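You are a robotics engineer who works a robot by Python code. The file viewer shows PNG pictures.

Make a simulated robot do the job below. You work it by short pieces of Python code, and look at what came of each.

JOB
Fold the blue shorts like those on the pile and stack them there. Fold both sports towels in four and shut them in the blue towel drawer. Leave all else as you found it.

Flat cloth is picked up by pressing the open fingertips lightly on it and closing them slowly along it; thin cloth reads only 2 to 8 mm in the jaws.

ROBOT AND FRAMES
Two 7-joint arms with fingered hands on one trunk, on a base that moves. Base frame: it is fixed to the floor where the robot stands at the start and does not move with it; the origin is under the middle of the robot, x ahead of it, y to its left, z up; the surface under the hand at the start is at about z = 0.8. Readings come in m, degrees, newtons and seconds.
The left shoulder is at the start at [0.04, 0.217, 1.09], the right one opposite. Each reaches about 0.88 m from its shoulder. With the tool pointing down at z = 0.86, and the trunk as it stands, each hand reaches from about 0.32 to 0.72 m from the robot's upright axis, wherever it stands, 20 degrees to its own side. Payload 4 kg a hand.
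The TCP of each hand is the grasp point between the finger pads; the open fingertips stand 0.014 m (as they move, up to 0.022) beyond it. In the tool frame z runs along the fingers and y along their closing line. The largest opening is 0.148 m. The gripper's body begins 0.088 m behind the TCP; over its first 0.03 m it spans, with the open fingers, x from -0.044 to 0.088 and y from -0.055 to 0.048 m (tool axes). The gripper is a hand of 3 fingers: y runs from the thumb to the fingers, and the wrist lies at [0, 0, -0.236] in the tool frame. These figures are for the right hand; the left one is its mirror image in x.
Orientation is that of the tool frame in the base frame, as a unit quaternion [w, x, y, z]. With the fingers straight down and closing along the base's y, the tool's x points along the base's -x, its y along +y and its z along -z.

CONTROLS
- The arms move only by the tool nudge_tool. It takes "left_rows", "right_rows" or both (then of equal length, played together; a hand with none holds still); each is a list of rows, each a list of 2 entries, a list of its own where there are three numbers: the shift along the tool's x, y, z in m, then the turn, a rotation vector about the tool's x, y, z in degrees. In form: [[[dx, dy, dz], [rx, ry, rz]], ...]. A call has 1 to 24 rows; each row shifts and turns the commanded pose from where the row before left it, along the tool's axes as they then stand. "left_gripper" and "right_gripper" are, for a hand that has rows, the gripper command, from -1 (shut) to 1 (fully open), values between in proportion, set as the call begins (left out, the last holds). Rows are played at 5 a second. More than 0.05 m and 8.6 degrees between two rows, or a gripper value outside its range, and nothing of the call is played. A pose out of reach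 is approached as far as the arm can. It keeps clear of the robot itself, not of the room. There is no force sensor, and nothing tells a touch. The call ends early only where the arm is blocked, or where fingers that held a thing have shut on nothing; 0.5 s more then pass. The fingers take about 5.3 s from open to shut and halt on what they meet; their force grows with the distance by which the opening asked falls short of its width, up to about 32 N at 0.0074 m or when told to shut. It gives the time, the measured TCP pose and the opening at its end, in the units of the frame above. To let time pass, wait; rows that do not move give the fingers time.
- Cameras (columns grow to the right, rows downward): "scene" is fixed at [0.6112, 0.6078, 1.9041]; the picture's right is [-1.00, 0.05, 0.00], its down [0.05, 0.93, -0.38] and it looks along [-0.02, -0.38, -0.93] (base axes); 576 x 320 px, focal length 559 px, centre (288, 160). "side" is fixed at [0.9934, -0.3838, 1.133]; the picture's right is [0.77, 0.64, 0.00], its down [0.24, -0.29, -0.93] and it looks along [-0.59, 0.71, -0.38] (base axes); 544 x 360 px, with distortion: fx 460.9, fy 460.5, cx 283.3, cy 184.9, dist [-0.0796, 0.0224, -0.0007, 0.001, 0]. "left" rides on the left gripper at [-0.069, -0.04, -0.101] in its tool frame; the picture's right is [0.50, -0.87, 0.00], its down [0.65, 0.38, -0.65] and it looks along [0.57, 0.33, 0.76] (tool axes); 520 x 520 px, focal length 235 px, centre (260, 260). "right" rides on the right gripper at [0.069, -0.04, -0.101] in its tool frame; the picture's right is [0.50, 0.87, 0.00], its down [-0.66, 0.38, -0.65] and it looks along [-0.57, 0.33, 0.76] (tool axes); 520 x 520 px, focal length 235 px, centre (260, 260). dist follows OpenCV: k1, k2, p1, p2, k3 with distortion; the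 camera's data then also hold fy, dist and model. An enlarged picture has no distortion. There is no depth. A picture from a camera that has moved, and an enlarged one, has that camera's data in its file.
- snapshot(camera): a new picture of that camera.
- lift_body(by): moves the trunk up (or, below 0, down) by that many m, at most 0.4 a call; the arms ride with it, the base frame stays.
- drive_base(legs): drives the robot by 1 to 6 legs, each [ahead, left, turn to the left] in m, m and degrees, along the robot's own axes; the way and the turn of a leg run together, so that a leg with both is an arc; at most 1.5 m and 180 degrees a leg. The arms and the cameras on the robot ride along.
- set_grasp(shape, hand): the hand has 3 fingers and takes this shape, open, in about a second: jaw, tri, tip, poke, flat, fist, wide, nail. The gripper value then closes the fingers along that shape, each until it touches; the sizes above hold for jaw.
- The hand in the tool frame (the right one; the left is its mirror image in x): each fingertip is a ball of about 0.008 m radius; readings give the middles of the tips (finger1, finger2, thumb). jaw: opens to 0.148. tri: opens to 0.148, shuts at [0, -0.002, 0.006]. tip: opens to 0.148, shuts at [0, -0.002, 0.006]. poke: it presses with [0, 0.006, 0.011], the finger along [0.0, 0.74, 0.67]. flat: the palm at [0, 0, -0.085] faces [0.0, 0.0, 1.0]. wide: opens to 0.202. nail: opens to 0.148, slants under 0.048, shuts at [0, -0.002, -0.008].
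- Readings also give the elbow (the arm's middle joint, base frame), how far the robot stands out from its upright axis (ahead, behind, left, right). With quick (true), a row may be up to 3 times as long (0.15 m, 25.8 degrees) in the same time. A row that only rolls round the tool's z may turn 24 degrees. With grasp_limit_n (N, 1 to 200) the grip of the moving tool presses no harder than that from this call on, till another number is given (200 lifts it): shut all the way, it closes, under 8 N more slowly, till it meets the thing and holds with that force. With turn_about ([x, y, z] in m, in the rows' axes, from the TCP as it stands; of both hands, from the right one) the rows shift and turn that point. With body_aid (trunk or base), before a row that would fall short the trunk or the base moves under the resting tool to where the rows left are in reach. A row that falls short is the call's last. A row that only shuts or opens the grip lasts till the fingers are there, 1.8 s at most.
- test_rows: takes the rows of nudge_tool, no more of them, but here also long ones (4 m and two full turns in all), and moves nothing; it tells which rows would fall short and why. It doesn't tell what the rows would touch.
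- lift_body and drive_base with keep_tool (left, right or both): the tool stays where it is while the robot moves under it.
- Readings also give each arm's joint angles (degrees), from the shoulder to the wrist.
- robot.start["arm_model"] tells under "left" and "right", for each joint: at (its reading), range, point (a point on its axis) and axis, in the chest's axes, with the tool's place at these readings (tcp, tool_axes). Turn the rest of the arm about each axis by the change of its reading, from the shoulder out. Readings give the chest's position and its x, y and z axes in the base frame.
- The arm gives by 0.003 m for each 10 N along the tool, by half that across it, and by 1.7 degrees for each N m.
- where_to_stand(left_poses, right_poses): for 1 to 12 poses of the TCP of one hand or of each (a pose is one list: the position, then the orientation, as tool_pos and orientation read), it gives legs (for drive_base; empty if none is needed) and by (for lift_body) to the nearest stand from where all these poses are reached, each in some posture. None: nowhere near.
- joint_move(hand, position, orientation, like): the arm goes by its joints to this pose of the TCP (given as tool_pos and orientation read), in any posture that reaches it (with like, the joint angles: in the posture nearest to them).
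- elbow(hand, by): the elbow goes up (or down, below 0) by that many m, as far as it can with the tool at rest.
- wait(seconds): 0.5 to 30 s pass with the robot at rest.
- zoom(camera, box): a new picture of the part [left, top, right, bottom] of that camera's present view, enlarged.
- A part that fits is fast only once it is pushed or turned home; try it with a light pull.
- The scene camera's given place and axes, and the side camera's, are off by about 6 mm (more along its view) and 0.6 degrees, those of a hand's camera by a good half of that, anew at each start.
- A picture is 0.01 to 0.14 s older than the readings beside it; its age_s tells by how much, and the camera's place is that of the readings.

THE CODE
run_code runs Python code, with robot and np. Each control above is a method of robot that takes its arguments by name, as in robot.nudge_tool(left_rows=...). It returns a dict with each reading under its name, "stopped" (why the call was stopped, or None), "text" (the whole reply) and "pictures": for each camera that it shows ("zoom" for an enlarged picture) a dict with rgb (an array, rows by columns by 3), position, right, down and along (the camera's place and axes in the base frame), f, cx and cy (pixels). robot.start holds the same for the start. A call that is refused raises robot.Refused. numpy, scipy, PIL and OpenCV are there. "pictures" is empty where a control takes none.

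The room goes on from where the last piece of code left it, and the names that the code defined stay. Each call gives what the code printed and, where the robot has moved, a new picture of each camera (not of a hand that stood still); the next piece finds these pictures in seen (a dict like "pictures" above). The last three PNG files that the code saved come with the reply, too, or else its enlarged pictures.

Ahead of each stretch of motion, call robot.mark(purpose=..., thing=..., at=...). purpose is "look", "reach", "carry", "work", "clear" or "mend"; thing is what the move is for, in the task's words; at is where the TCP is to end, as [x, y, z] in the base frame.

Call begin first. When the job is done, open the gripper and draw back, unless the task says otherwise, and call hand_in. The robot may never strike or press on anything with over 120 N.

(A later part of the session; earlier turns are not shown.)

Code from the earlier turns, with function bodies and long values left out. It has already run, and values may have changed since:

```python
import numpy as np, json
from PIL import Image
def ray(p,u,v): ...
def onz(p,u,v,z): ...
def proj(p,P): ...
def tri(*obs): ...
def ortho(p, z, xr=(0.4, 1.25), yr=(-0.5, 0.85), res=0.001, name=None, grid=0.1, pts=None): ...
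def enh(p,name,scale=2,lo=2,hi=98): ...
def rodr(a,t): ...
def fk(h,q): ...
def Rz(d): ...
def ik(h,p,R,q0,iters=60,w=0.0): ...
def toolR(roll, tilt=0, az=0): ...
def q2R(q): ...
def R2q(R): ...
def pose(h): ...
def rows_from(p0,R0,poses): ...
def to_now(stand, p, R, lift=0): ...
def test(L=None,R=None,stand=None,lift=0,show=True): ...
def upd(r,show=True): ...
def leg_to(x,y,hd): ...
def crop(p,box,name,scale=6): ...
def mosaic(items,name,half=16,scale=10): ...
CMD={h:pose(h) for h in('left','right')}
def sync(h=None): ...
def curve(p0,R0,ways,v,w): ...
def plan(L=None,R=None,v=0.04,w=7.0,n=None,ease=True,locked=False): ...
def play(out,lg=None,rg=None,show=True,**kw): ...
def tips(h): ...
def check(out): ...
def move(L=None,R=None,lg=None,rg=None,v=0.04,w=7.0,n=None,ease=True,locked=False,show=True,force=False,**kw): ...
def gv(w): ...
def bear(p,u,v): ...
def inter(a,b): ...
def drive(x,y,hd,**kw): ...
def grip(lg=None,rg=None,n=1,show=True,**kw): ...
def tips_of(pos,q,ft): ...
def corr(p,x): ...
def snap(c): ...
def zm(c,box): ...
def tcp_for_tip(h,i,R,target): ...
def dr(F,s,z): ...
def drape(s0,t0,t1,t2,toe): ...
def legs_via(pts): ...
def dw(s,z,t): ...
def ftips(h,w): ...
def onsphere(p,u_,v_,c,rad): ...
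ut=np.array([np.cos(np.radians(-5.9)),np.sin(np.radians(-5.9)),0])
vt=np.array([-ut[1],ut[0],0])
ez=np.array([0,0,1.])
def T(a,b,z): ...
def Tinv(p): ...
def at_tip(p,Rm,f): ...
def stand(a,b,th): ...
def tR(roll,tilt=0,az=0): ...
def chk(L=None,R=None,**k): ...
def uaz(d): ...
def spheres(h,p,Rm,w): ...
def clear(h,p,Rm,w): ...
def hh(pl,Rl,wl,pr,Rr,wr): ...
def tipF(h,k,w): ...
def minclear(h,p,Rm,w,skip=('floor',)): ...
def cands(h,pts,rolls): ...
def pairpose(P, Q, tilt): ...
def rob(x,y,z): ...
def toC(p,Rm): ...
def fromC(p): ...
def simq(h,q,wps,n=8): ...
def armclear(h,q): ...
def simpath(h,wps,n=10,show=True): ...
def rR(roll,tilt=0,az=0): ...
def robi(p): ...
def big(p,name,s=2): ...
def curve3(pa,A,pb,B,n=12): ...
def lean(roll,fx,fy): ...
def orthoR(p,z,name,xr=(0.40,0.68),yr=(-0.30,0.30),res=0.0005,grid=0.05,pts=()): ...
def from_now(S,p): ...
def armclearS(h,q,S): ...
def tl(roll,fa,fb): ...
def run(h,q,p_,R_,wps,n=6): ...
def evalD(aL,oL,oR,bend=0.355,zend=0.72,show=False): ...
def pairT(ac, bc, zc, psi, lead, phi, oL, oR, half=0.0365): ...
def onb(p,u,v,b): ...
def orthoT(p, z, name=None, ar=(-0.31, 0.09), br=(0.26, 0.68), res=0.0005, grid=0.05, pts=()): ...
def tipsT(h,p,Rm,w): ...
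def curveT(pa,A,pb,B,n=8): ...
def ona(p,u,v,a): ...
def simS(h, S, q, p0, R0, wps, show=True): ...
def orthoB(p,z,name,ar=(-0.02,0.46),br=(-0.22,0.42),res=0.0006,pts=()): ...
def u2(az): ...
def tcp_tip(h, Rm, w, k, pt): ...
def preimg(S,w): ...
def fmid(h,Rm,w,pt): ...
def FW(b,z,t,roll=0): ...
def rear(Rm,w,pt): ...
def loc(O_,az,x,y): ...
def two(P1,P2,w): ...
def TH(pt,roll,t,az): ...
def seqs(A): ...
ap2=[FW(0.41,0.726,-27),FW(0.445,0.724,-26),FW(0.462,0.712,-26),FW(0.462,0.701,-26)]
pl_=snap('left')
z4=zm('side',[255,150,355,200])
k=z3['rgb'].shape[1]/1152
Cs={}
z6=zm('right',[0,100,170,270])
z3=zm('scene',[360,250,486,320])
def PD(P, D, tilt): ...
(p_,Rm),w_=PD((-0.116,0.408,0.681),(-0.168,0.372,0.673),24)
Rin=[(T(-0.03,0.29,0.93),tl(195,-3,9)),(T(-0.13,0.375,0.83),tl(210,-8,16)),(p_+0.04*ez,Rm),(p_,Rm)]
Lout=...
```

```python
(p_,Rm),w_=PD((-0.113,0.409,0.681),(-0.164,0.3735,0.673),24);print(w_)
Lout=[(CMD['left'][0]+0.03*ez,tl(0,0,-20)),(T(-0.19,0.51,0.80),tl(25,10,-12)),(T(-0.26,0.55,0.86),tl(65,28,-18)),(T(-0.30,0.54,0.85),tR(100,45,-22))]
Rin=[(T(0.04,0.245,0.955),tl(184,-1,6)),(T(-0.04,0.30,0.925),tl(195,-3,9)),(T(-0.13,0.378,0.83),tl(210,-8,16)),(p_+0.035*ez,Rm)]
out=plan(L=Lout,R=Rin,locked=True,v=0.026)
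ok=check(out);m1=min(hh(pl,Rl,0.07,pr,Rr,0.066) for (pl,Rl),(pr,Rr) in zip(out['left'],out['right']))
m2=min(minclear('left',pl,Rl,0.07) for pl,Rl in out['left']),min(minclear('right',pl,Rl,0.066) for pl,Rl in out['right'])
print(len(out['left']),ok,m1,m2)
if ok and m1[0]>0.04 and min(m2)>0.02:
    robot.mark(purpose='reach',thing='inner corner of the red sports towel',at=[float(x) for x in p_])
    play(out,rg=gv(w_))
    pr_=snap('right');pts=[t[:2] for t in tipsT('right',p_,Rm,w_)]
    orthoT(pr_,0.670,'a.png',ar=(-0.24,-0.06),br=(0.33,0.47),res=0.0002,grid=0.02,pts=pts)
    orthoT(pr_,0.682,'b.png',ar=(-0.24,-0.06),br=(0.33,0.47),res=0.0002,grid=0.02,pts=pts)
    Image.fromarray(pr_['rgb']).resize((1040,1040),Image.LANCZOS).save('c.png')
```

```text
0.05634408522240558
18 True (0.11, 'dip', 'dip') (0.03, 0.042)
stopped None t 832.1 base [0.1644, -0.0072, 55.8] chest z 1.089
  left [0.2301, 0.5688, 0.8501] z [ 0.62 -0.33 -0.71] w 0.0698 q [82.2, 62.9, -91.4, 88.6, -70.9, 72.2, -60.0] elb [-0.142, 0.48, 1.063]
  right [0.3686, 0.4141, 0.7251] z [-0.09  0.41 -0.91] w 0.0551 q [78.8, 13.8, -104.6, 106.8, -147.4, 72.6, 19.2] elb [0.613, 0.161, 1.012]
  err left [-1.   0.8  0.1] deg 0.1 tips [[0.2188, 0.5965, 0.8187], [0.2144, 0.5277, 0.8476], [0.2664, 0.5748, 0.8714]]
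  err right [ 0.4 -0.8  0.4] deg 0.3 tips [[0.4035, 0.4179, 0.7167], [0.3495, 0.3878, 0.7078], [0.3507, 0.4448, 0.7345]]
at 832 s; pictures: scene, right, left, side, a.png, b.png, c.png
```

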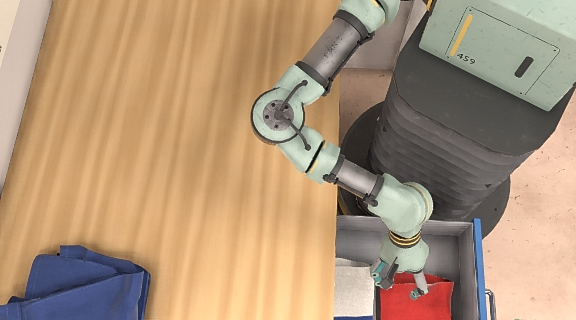

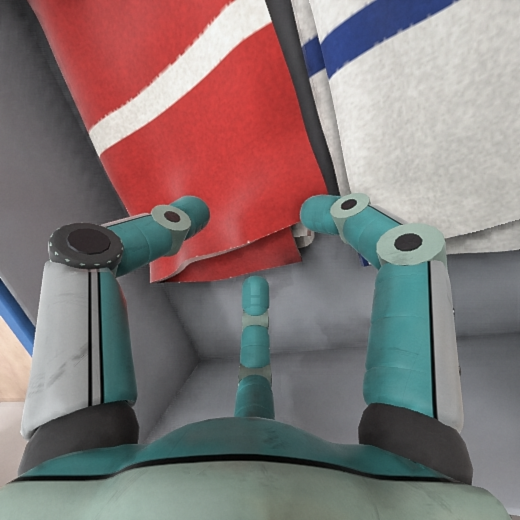

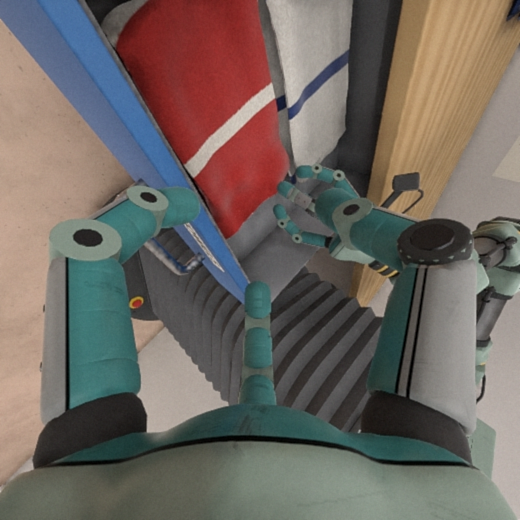

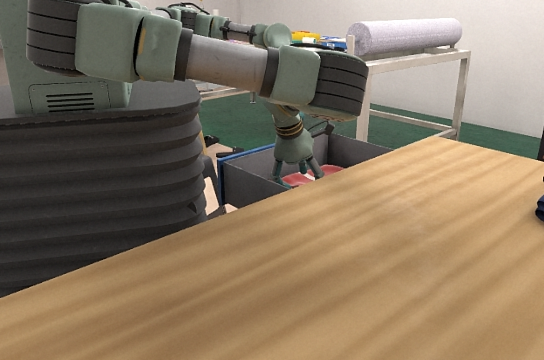

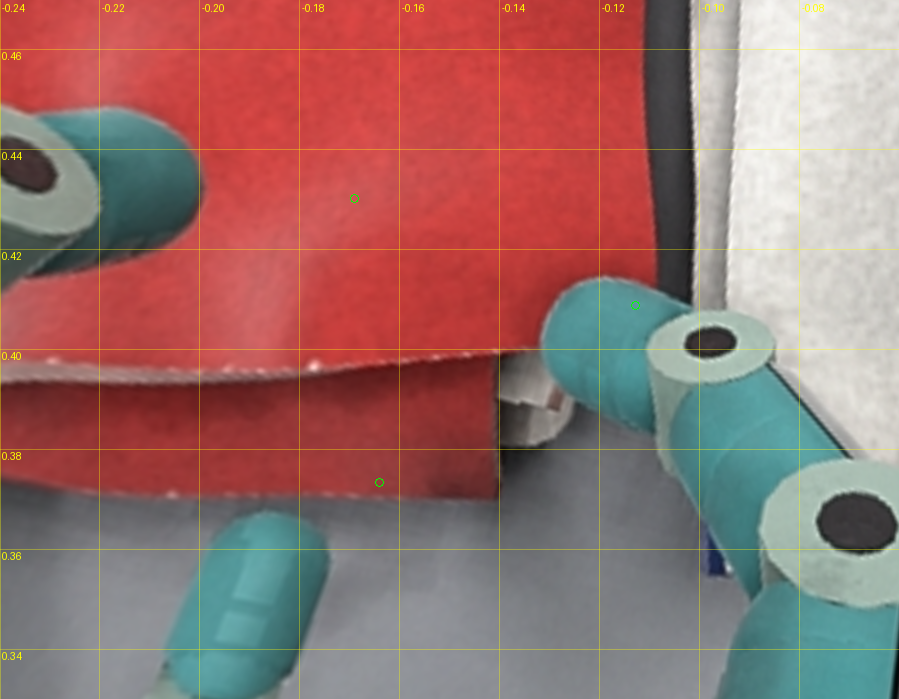

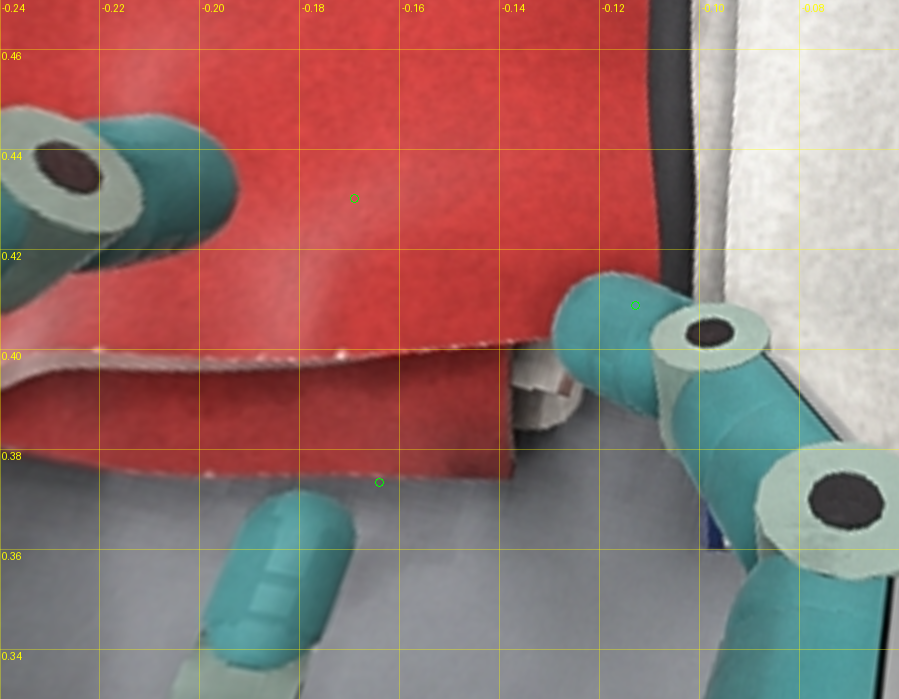

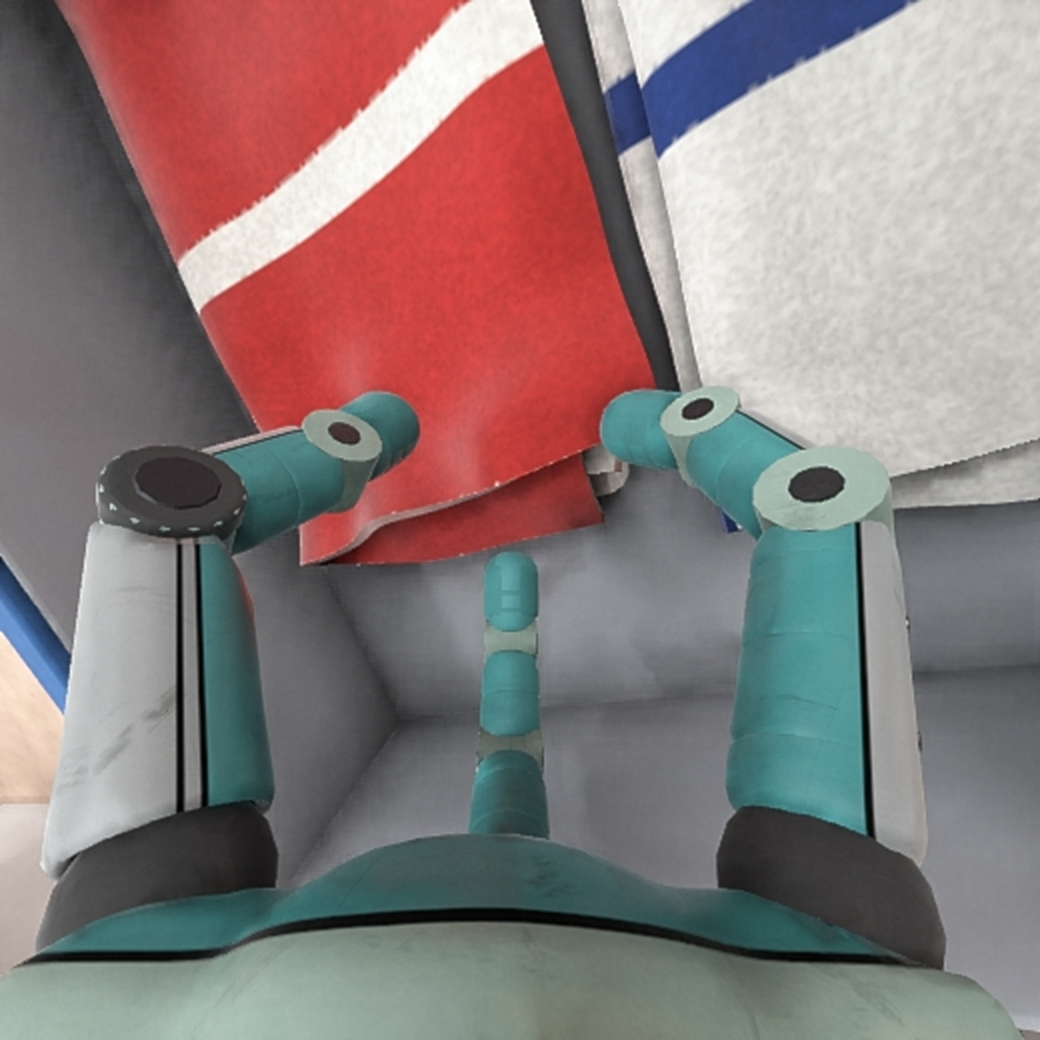

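```python
(pA,RA),wA=PD((-0.115,0.412,0.681),(-0.165,0.377,0.6735),24)
(pB,RB),wB=PD((-0.115,0.412,0.681),(-0.143,0.383,0.675),28)
print(wA,wB,tipsT('right',pB,RB,wB),clear('right',pA,RA,wA),clear('right',pB,RB,wB))
robot.mark(purpose='mend',thing='inner corner of the red sports towel',at=[float(x) for x in pB])
move(R=[(pA+0.012*ez,RA),(pA,RA)],v=0.010)
pr_=snap('right');Image.fromarray(pr_['rgb']).resize((1040,1040),Image.LANCZOS).save('a.png')
z3=zm('right',[190,170,370,350]);Image.fromarray(z3['rgb']).resize((1040,1040),Image.LANCZOS).save('b.png')
print([Tinv(t).round(4).tolist() for t in tips('right')])
```

```text
0.0550046946804693 0.031060245076568266 [[-0.1531, 0.4174, 0.6944], [-0.115, 0.412, 0.681], [-0.143, 0.383, 0.675]] {'table': '0.077 cam', 'front': '0.094 kn', 'near': '0.034 palm', 'far': '0.195 cam', 'floor': '0.000 tip'} {'table': '0.058 palm2', 'front': '0.108 kn', 'near': '0.027 palm', 'far': '0.197 cam', 'floor': '0.002 tip'}
stopped None t 833.6 base [0.1644, -0.0072, 55.8] chest z 1.0884
  left [0.23, 0.5687, 0.8503] z [ 0.62 -0.33 -0.71] w 0.0698 q [83.9, 62.9, -93.7, 88.6, -69.5, 71.4, -60.4] elb [-0.141, 0.48, 1.067]
  right [0.368, 0.4173, 0.6916] z [-0.1   0.41 -0.91] w 0.0551 q [75.8, 12.8, -106.7, 102.7, -148.6, 68.7, 19.2] elb [0.606, 0.161, 0.992]
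  err right [ 0.8 -0.8  1.7] deg 0.3 tips [[0.4028, 0.4214, 0.6832], [0.3484, 0.3905, 0.6764], [0.3498, 0.4478, 0.7009]]
[[-0.1141, 0.4118, 0.6832], [-0.165, 0.3755, 0.6764], [-0.1696, 0.4327, 0.7009]]
at 834 s; pictures: scene, right, side, a.png, b.png
```

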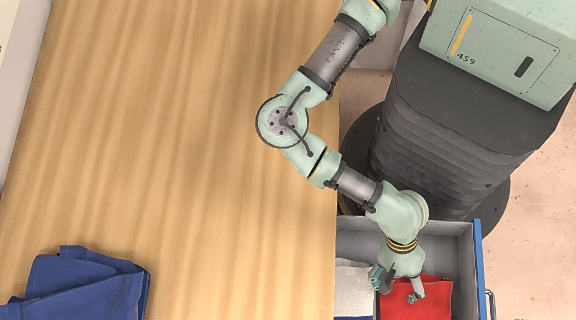

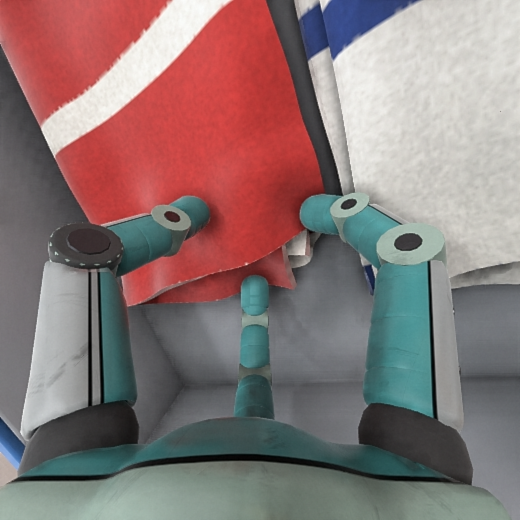

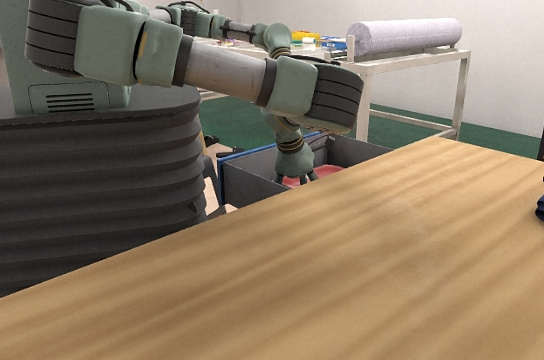

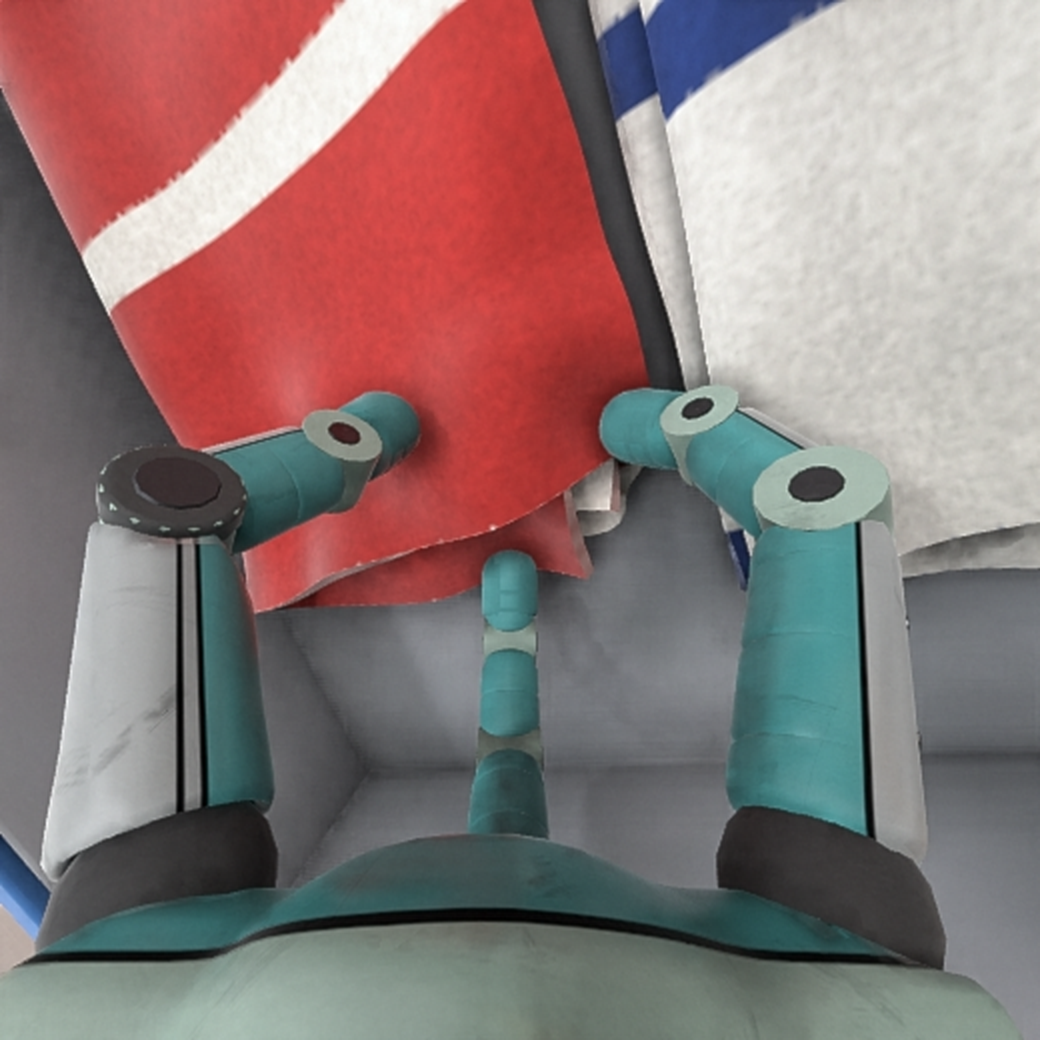

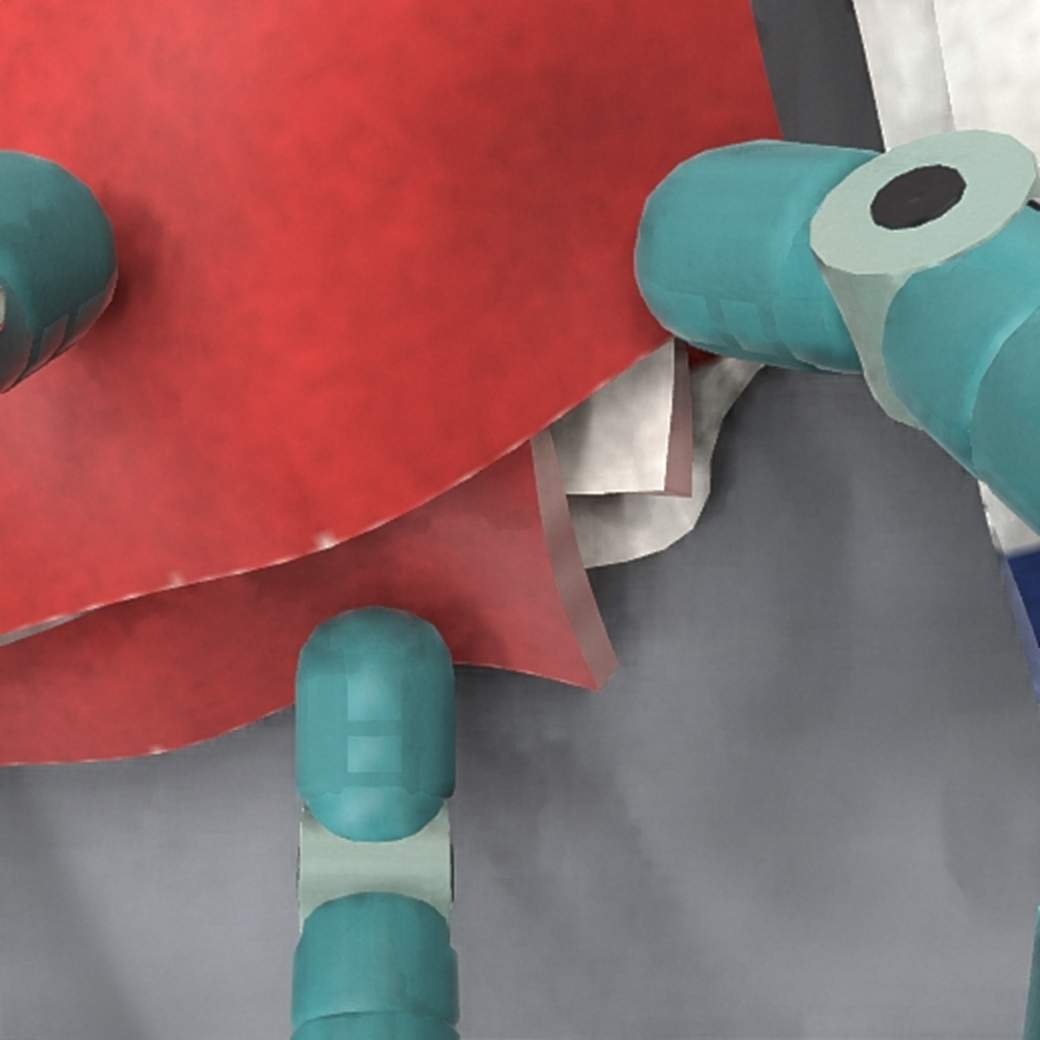

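```python
(pB,RB),wB=PD((-0.115,0.412,0.6815),(-0.143,0.384,0.676),31)
print(clear('right',pB,RB,wB),simpath('right',[(pB,RB)]))
move(R=[(pB,RB)],rg=gv(wB),n=5,ease=False)
z3=zm('right',[170,150,390,370]);Image.fromarray(z3['rgb']).resize((1040,1040),Image.LANCZOS).save('b.png')
pr_=snap('right');orthoT(pr_,0.678,'a.png',ar=(-0.28,-0.06),br=(0.33,0.50),res=0.0002,grid=0.02)
print([Tinv(t).round(4).tolist() for t in tips('right')])
```

```text
right [73.0, 20.0, -106.0, 103.0, -146.0, 54.0, 10.0] 0.0001 elbow [0.146, 0.142, 0.981]
  min clear {'table': 0.053, 'front': 0.155, 'near': 0.064, 'far': 0.305, 'wall': 0.562}
{'table': '0.053 palm2', 'front': '0.112 kn', 'near': '0.024 palm', 'far': '0.201 cam', 'floor': '0.003 tip'} 0.053
stopped None t 835.2 base [0.1644, -0.0072, 55.8] chest z 1.0884
  left [0.2299, 0.5689, 0.8502] z [ 0.62 -0.33 -0.71] w 0.0698 q [83.9, 62.9, -93.7, 88.6, -69.5, 71.4, -60.5] elb [-0.141, 0.48, 1.067]
  right [0.382, 0.4129, 0.691] z [-0.23  0.48 -0.85] w 0.0216 q [73.6, 20.1, -105.9, 104.6, -146.9, 55.2, 10.3] elb [0.636, 0.124, 0.981]
  err right [ 0.9 -0.6  1.3] deg 0.2 tips [[0.3957, 0.4183, 0.6857], [0.3751, 0.4024, 0.6818], [0.3713, 0.4246, 0.6949]]
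[[-0.1209, 0.408, 0.6857], [-0.1397, 0.3901, 0.6818], [-0.1458, 0.4118, 0.6949]]
at 835 s; pictures: scene, right, side, b.png, a.png
```

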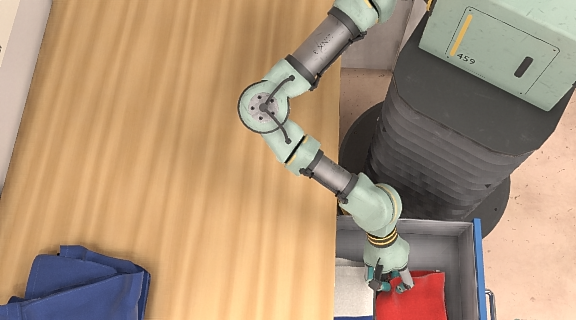

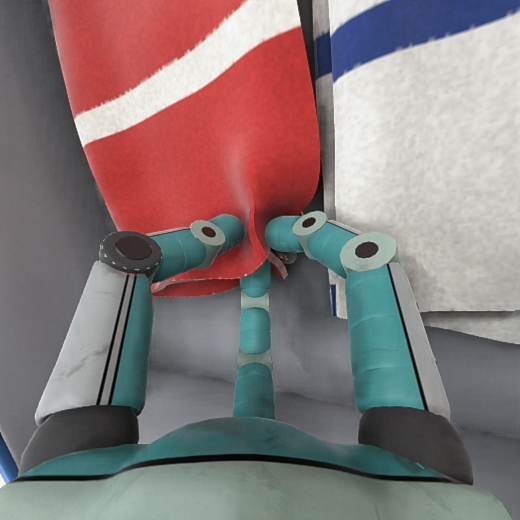

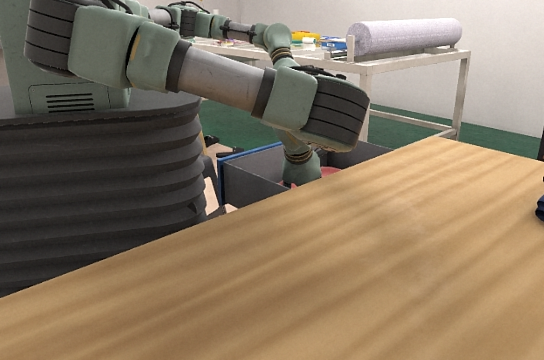

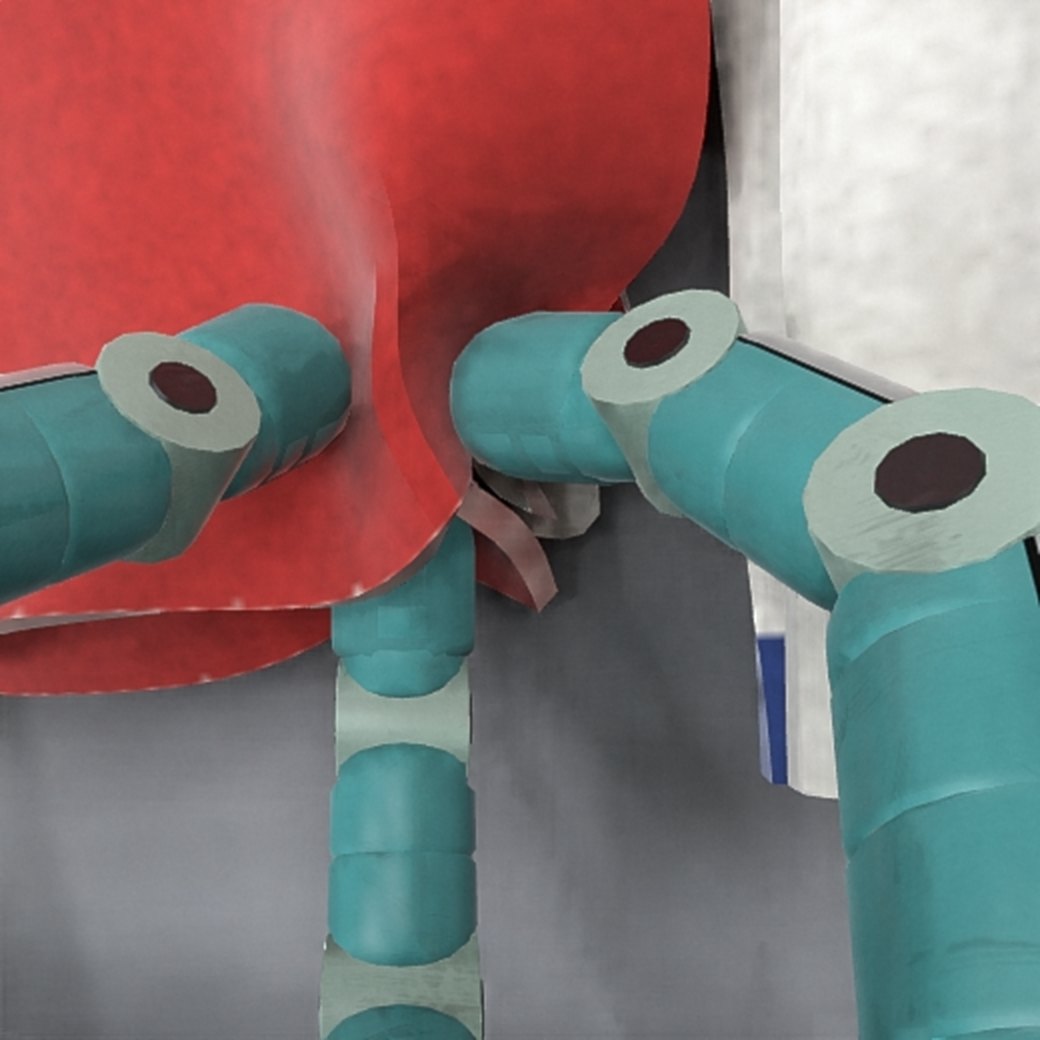

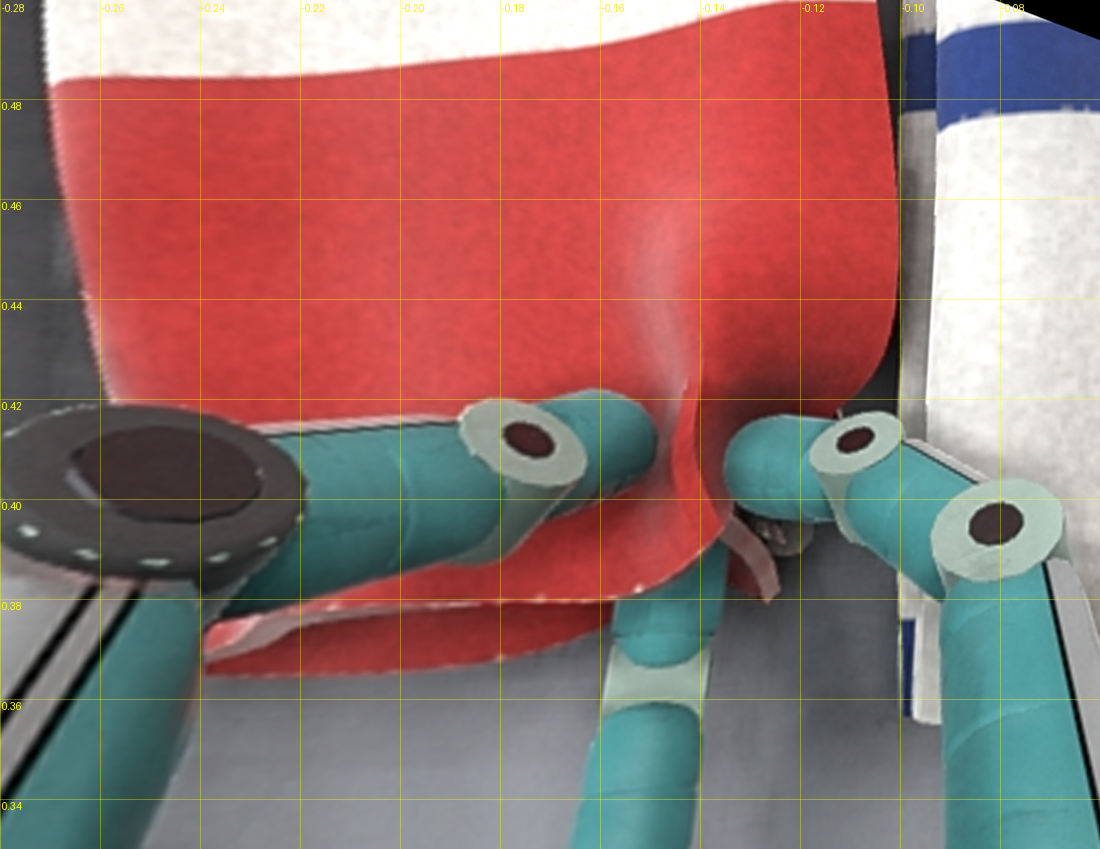

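```python
cr=CMD['right']
W1=[(cr[0]+0.013*ez-0.010*vt,cr[1])]
W2=[(cr[0]+0.03*ez-0.02*vt-0.003*ut,tl(212,-12,22)),(cr[0]+0.06*ez-0.022*vt-0.006*ut,tl(208,-8,16))]
print([clear('right',*x,0.05) for x in W1+W2])
robot.mark(purpose='clear',thing='red sports towel',at=[float(x) for x in W2[-1][0]])
move(R=W1,n=3,ease=False)
move(R=W2,rg=gv(0.06),n=8)
pr_=snap('right');orthoT(pr_,0.678,'a.png',ar=(-0.28,-0.06),br=(0.33,0.50),res=0.0002,grid=0.02)
Image.fromarray(pr_['rgb']).resize((1040,1040),Image.LANCZOS).save('b.png')
z3=zm('left',[150,100,330,280]);Image.fromarray(z3['rgb']).resize((1040,1040),Image.LANCZOS).save('c.png')
```

```text
[{'table': '0.055 palm2', 'front': '0.109 dip', 'near': '0.018 palm', 'far': '0.214 cam', 'floor': '0.012 tip'}, {'table': '0.061 cam', 'front': '0.112 kn', 'near': '0.026 base', 'far': '0.222 cam', 'floor': '0.034 tip'}, {'table': '0.069 kn', 'front': '0.104 kn', 'near': '0.032 kn', 'far': '0.221 dip', 'floor': '0.066 tip'}]
stopped None t 836.4 base [0.1644, -0.0072, 55.8] chest z 1.0884
  left [0.23, 0.5689, 0.8501] z [ 0.62 -0.33 -0.71] w 0.0698 q [83.9, 62.9, -93.7, 88.6, -69.5, 71.4, -60.5] elb [-0.141, 0.48, 1.067]
  right [0.3811, 0.4026, 0.7034] z [-0.23  0.47 -0.85] w 0.0223 q [74.6, 21.3, -105.7, 108.3, -148.0, 57.4, 11.5] elb [0.642, 0.12, 0.988]
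  err right [ 1.  -0.9  0.7] deg 0.3 tips [[0.3981, 0.4091, 0.6967], [0.374, 0.3903, 0.6925], [0.3698, 0.4159, 0.7074]]
stopped None t 838.5 base [0.1644, -0.0072, 55.8] chest z 1.0884
  left [0.2302, 0.5688, 0.8501] z [ 0.62 -0.33 -0.71] w 0.0698 q [83.9, 62.9, -93.7, 88.6, -69.5, 71.4, -60.4] elb [-0.141, 0.48, 1.067]
  right [0.3736, 0.3917, 0.7507] z [-0.11  0.29 -0.95] w 0.058 q [82.4, 14.8, -101.9, 107.9, -136.2, 77.7, 20.4] elb [0.62, 0.16, 1.035]
  err right [ 0.7 -0.5  1. ] deg 0.1 tips [[0.4089, 0.3887, 0.74], [0.35, 0.364, 0.7391], [0.3594, 0.4272, 0.7572]]
at 838 s; pictures: scene, right, side, a.png, b.png, c.png
```

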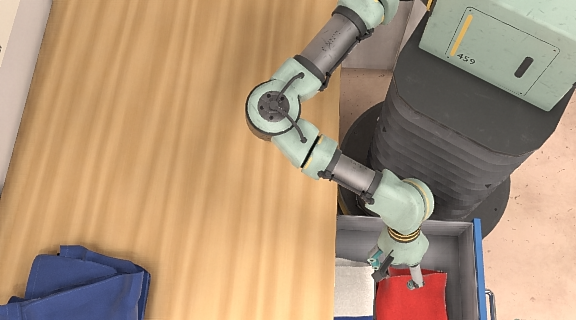

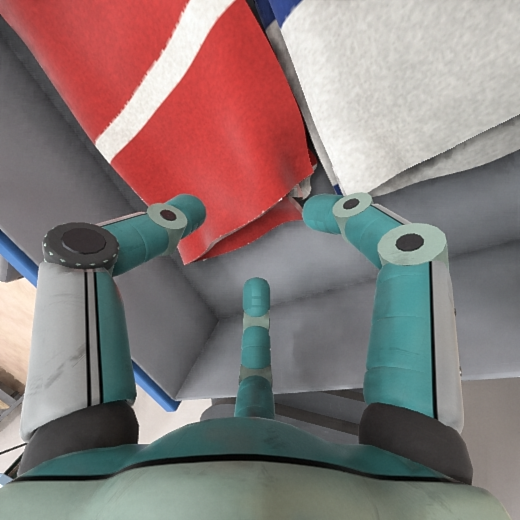

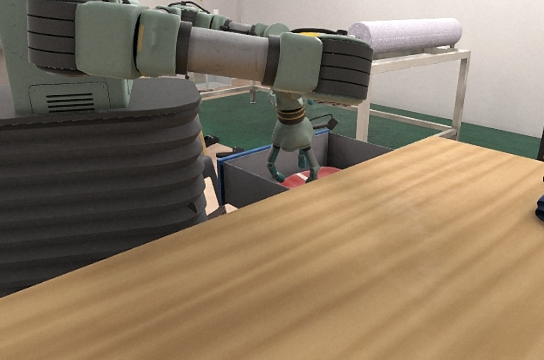

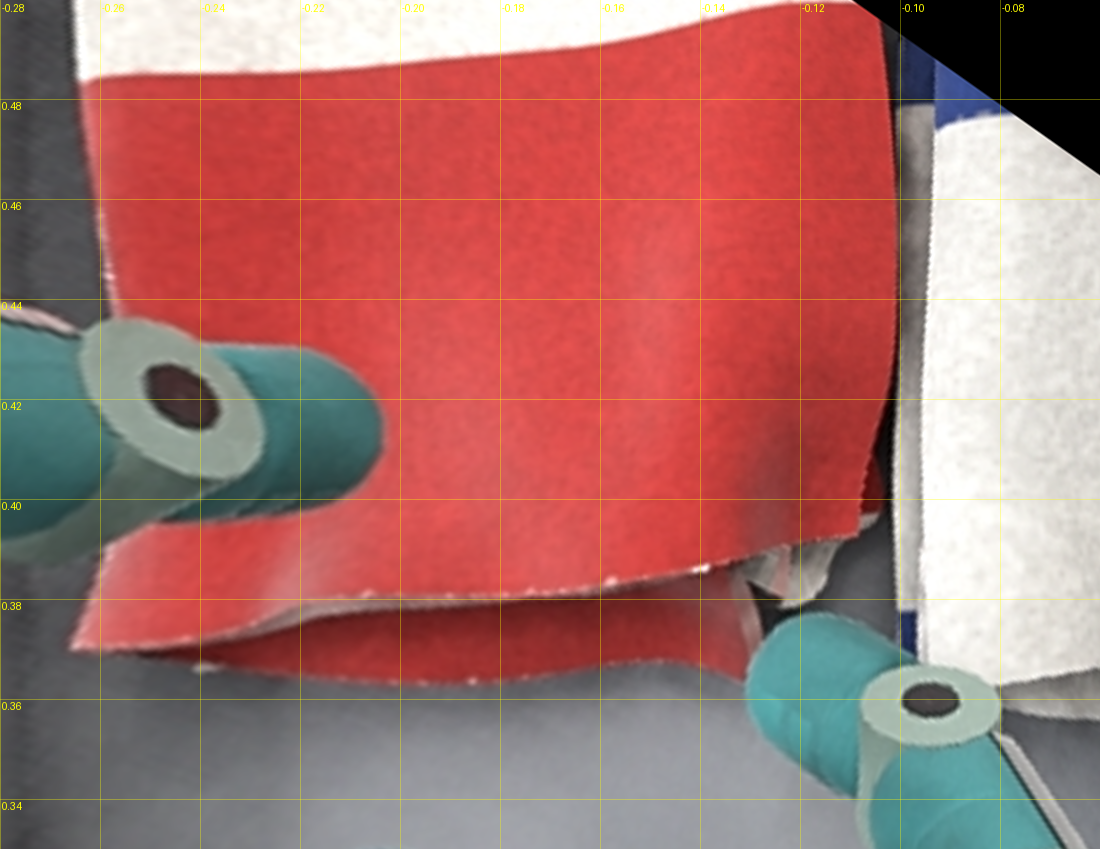

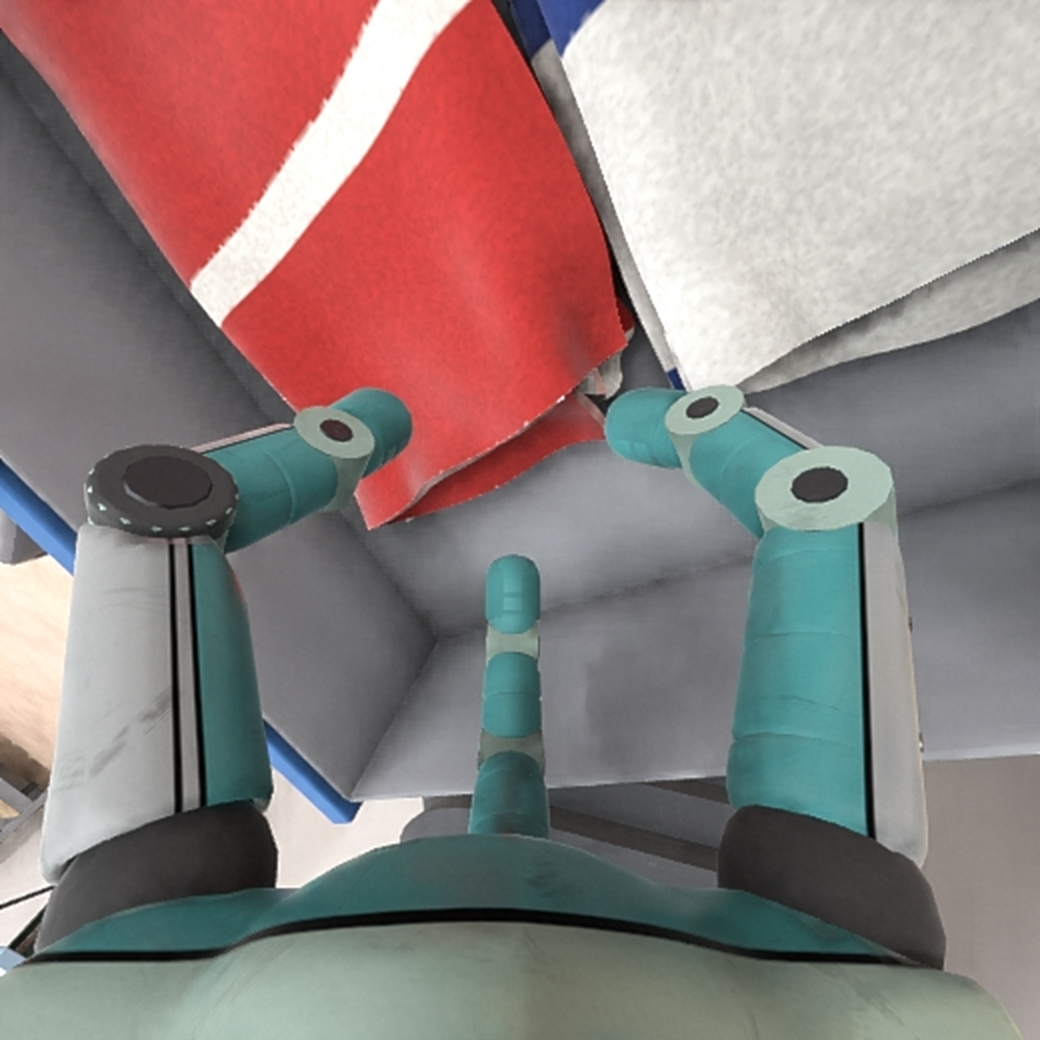

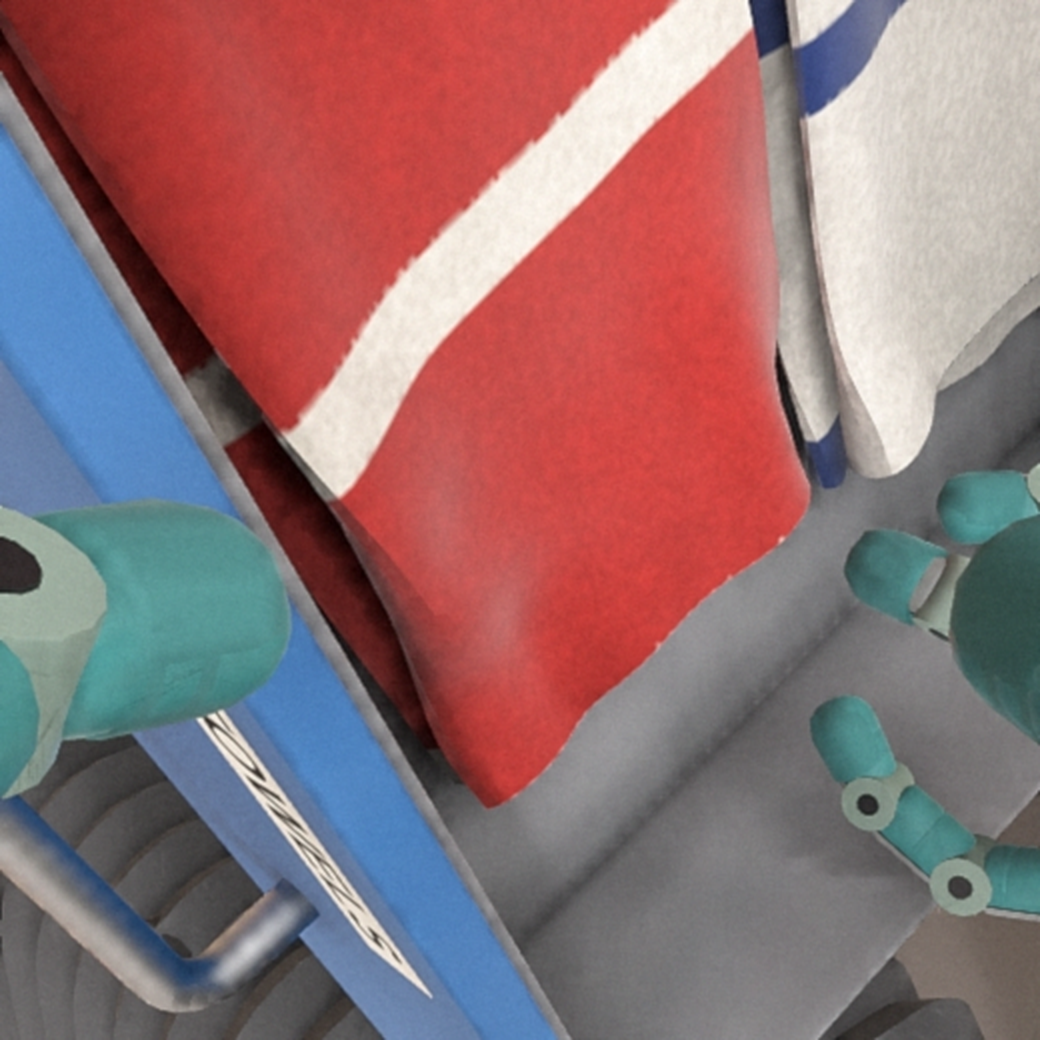

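```python
Rh=tR(90,75,0);g=T(-0.0198,0.468,0.694);go=g-0.308*ut
zt=Rh[:,2]
La=[(T(-0.33,0.525,0.825),tR(98,50,-14)),(T(-0.378,0.497,0.775),tR(95,58,-5)),(T(-0.385,0.472,0.722),tR(91,71,0)),(go-0.04*zt,Rh)]
Ra=[(T(-0.145,0.36,0.83),tl(202,-5,12)),(T(-0.11,0.33,0.90),tl(195,-2,9)),(T(-0.01,0.27,0.955),tl(186,0,6)),(T(0.08,0.225,0.97),tl(180,0,5))]
print(simpath('left',La+[(go,Rh),(go+0.15*ut,Rh),(g+0.008*ut,Rh)]),simpath('right',Ra))
out=plan(L=La,R=Ra,locked=True,v=0.024)
print(len(out['left']),check(out),min(minclear('left',*x,0.07) for x in out['left']),min(minclear('right',*x,0.06) for x in out['right']))
def bar_clear(p,Rm,w):
    o=9
    for n_,c,r_ in spheres('left',p,Rm,w):
        q=np.array([-0.335,np.clip(c[1],0.40,0.54),0.698]);o=min(o,np.linalg.norm(c-q)-r_-0.006)
    return round(float(o),3)
print([bar_clear(*x,0.04) for x in out['left']],tipsT('left',go,Rh,0.036))
s=zm('scene',[440,200,540,320]);orthoT(s,0.773,'a.png',ar=(-0.38,-0.22),br=(0.26,0.50),res=0.0003,grid=0.02);orthoT(s,0.698,'b.png',ar=(-0.38,-0.22),br=(0.26,0.50),res=0.0003,grid=0.02)
```

```text
left [75.0, 70.0, -91.0, 95.0, -63.0, 59.0, -69.0] 0.0 elbow [-0.703, 0.385, 1.049]
   left [56.0, 79.0, -86.0, 99.0, -41.0, 44.0, -97.0] 0.0002 elbow [-0.748, 0.34, 1.035]
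   left [32.0, 75.0, -76.0, 93.0, -9.0, 46.0, -144.0] 0.0001 elbow [-0.749, 0.324, 0.989]
   left [28.0, 70.0, -74.0, 89.0, -6.0, 49.0, -151.0] 0.0002 elbow [-0.735, 0.326, 0.96]
   left [30.0, 66.0, -74.0, 89.0, -6.0, 43.0, -148.0] 0.0001 elbow [-0.716, 0.335, 0.941]
   left [40.0, 50.0, -79.0, 89.0, -5.0, 23.0, -136.0] 0.0 elbow [-0.626, 0.373, 0.897]
   left [50.0, 28.0, -84.0, 74.0, -3.0, 15.0, -129.0] 0.0001 elbow [-0.481, 0.395, 0.874]
  min clear {'table': 0.181, 'front': -0.06, 'near': 0.127, 'far': 0.12, 'wall': 0.753}
   right [91.0, 13.0, -97.0, 111.0, -127.0, 88.0, 23.0] 0.0002 elbow [0.122, 0.185, 1.094]
   right [100.0, 18.0, -93.0, 115.0, -119.0, 97.0, 24.0] 0.0001 elbow [0.144, 0.161, 1.148]
   right [108.0, 35.0, -92.0, 121.0, -111.0, 104.0, 19.0] 0.0 elbow [0.208, 0.07, 1.184]
   right [112.0, 50.0, -95.0, 121.0, -110.0, 108.0, 8.0] 0.0 elbow [0.245, -0.02, 1.183]
  min clear {'table': 0.154, 'front': 0.211, 'near': 0.158, 'far': 0.338, 'wall': 0.455}
-0.06 0.154
18 True 0.033 0.032
[0.117, 0.11, 0.101, 0.092, 0.081, 0.071, 0.063, 0.056, 0.05, 0.044, 0.04, 0.037, 0.035, 0.033, 0.029, 0.024, 0.019, 0.016] [[-0.3153, 0.468, 0.7176], [-0.3254, 0.4455, 0.6799], [-0.3254, 0.4905, 0.6799]]
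at 838 s; pictures: scene, side, a.png, b.png
```

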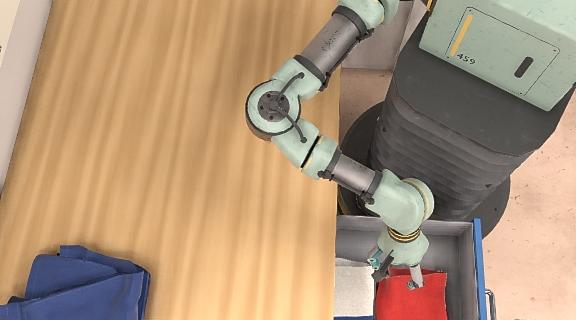

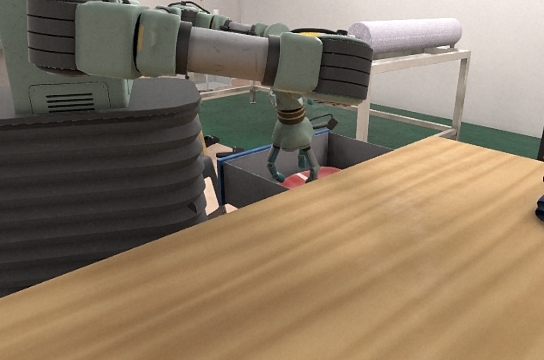

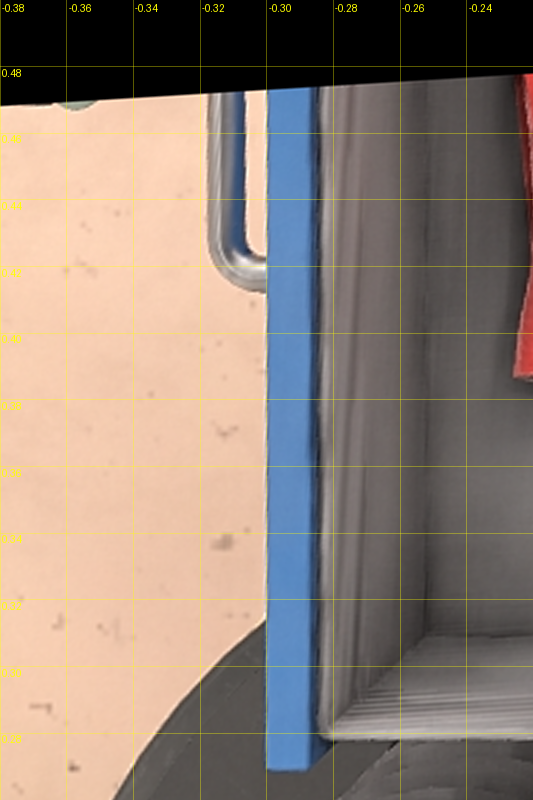

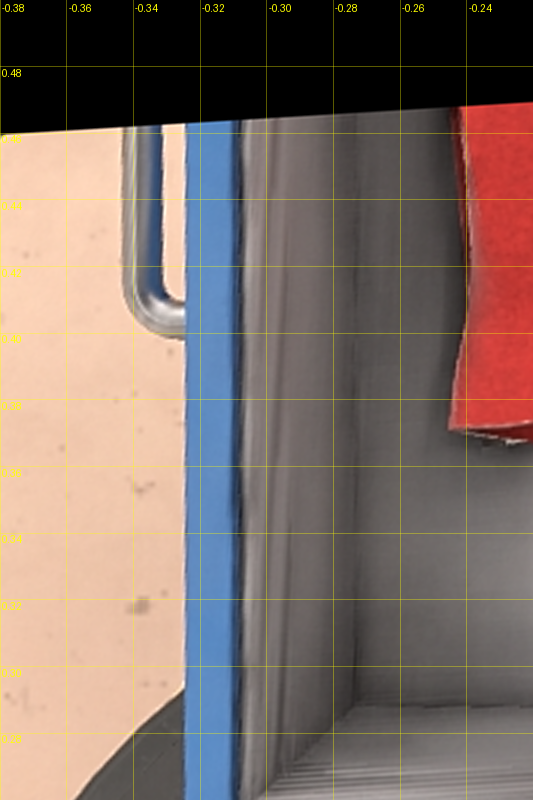

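```python
robot.mark(purpose='reach',thing='handle of the blue towel drawer',at=[float(x) for x in go])
play(out,lg=gv(0.038))
s=zm('scene',[325,210,505,320]);Image.fromarray(s['rgb']).resize((1152,640),Image.LANCZOS).save('a.png')
z=zm('right',[0,80,200,280]);Image.fromarray(z['rgb']).resize((1040,1040),Image.LANCZOS).save('b.png')
pl_=snap('left');Image.fromarray(pl_['rgb']).resize((1040,1040),Image.LANCZOS).save('c.png')
```

```text
stopped None t 843.3 base [0.1644, -0.0072, 55.8] chest z 1.089
  left [0.1568, 0.5034, 0.7053] z [ 0.96 -0.09 -0.26] w 0.0382 q [28.5, 71.0, -74.6, 89.9, -5.0, 48.1, -151.6] elb [-0.226, 0.399, 0.965]
  right [0.5773, 0.2145, 0.9715] z [ 0.01  0.09 -1.  ] w 0.058 q [112.2, 50.3, -94.9, 121.7, -110.2, 108.4, 7.7] elb [0.716, -0.049, 1.184]
  err left [-0.8  0.2  0.9] deg 0.3 tips [[0.1609, 0.5271, 0.6902], [0.1565, 0.4804, 0.6907], [0.1699, 0.5017, 0.7297]]
  err right [ 0.6 -1.1  1.5] deg 0.4 tips [[0.6069, 0.1935, 0.9645], [0.5433, 0.1988, 0.964], [0.5813, 0.253, 0.9694]]
at 843 s; pictures: scene, right, left, side, a.png, b.png, c.png
```

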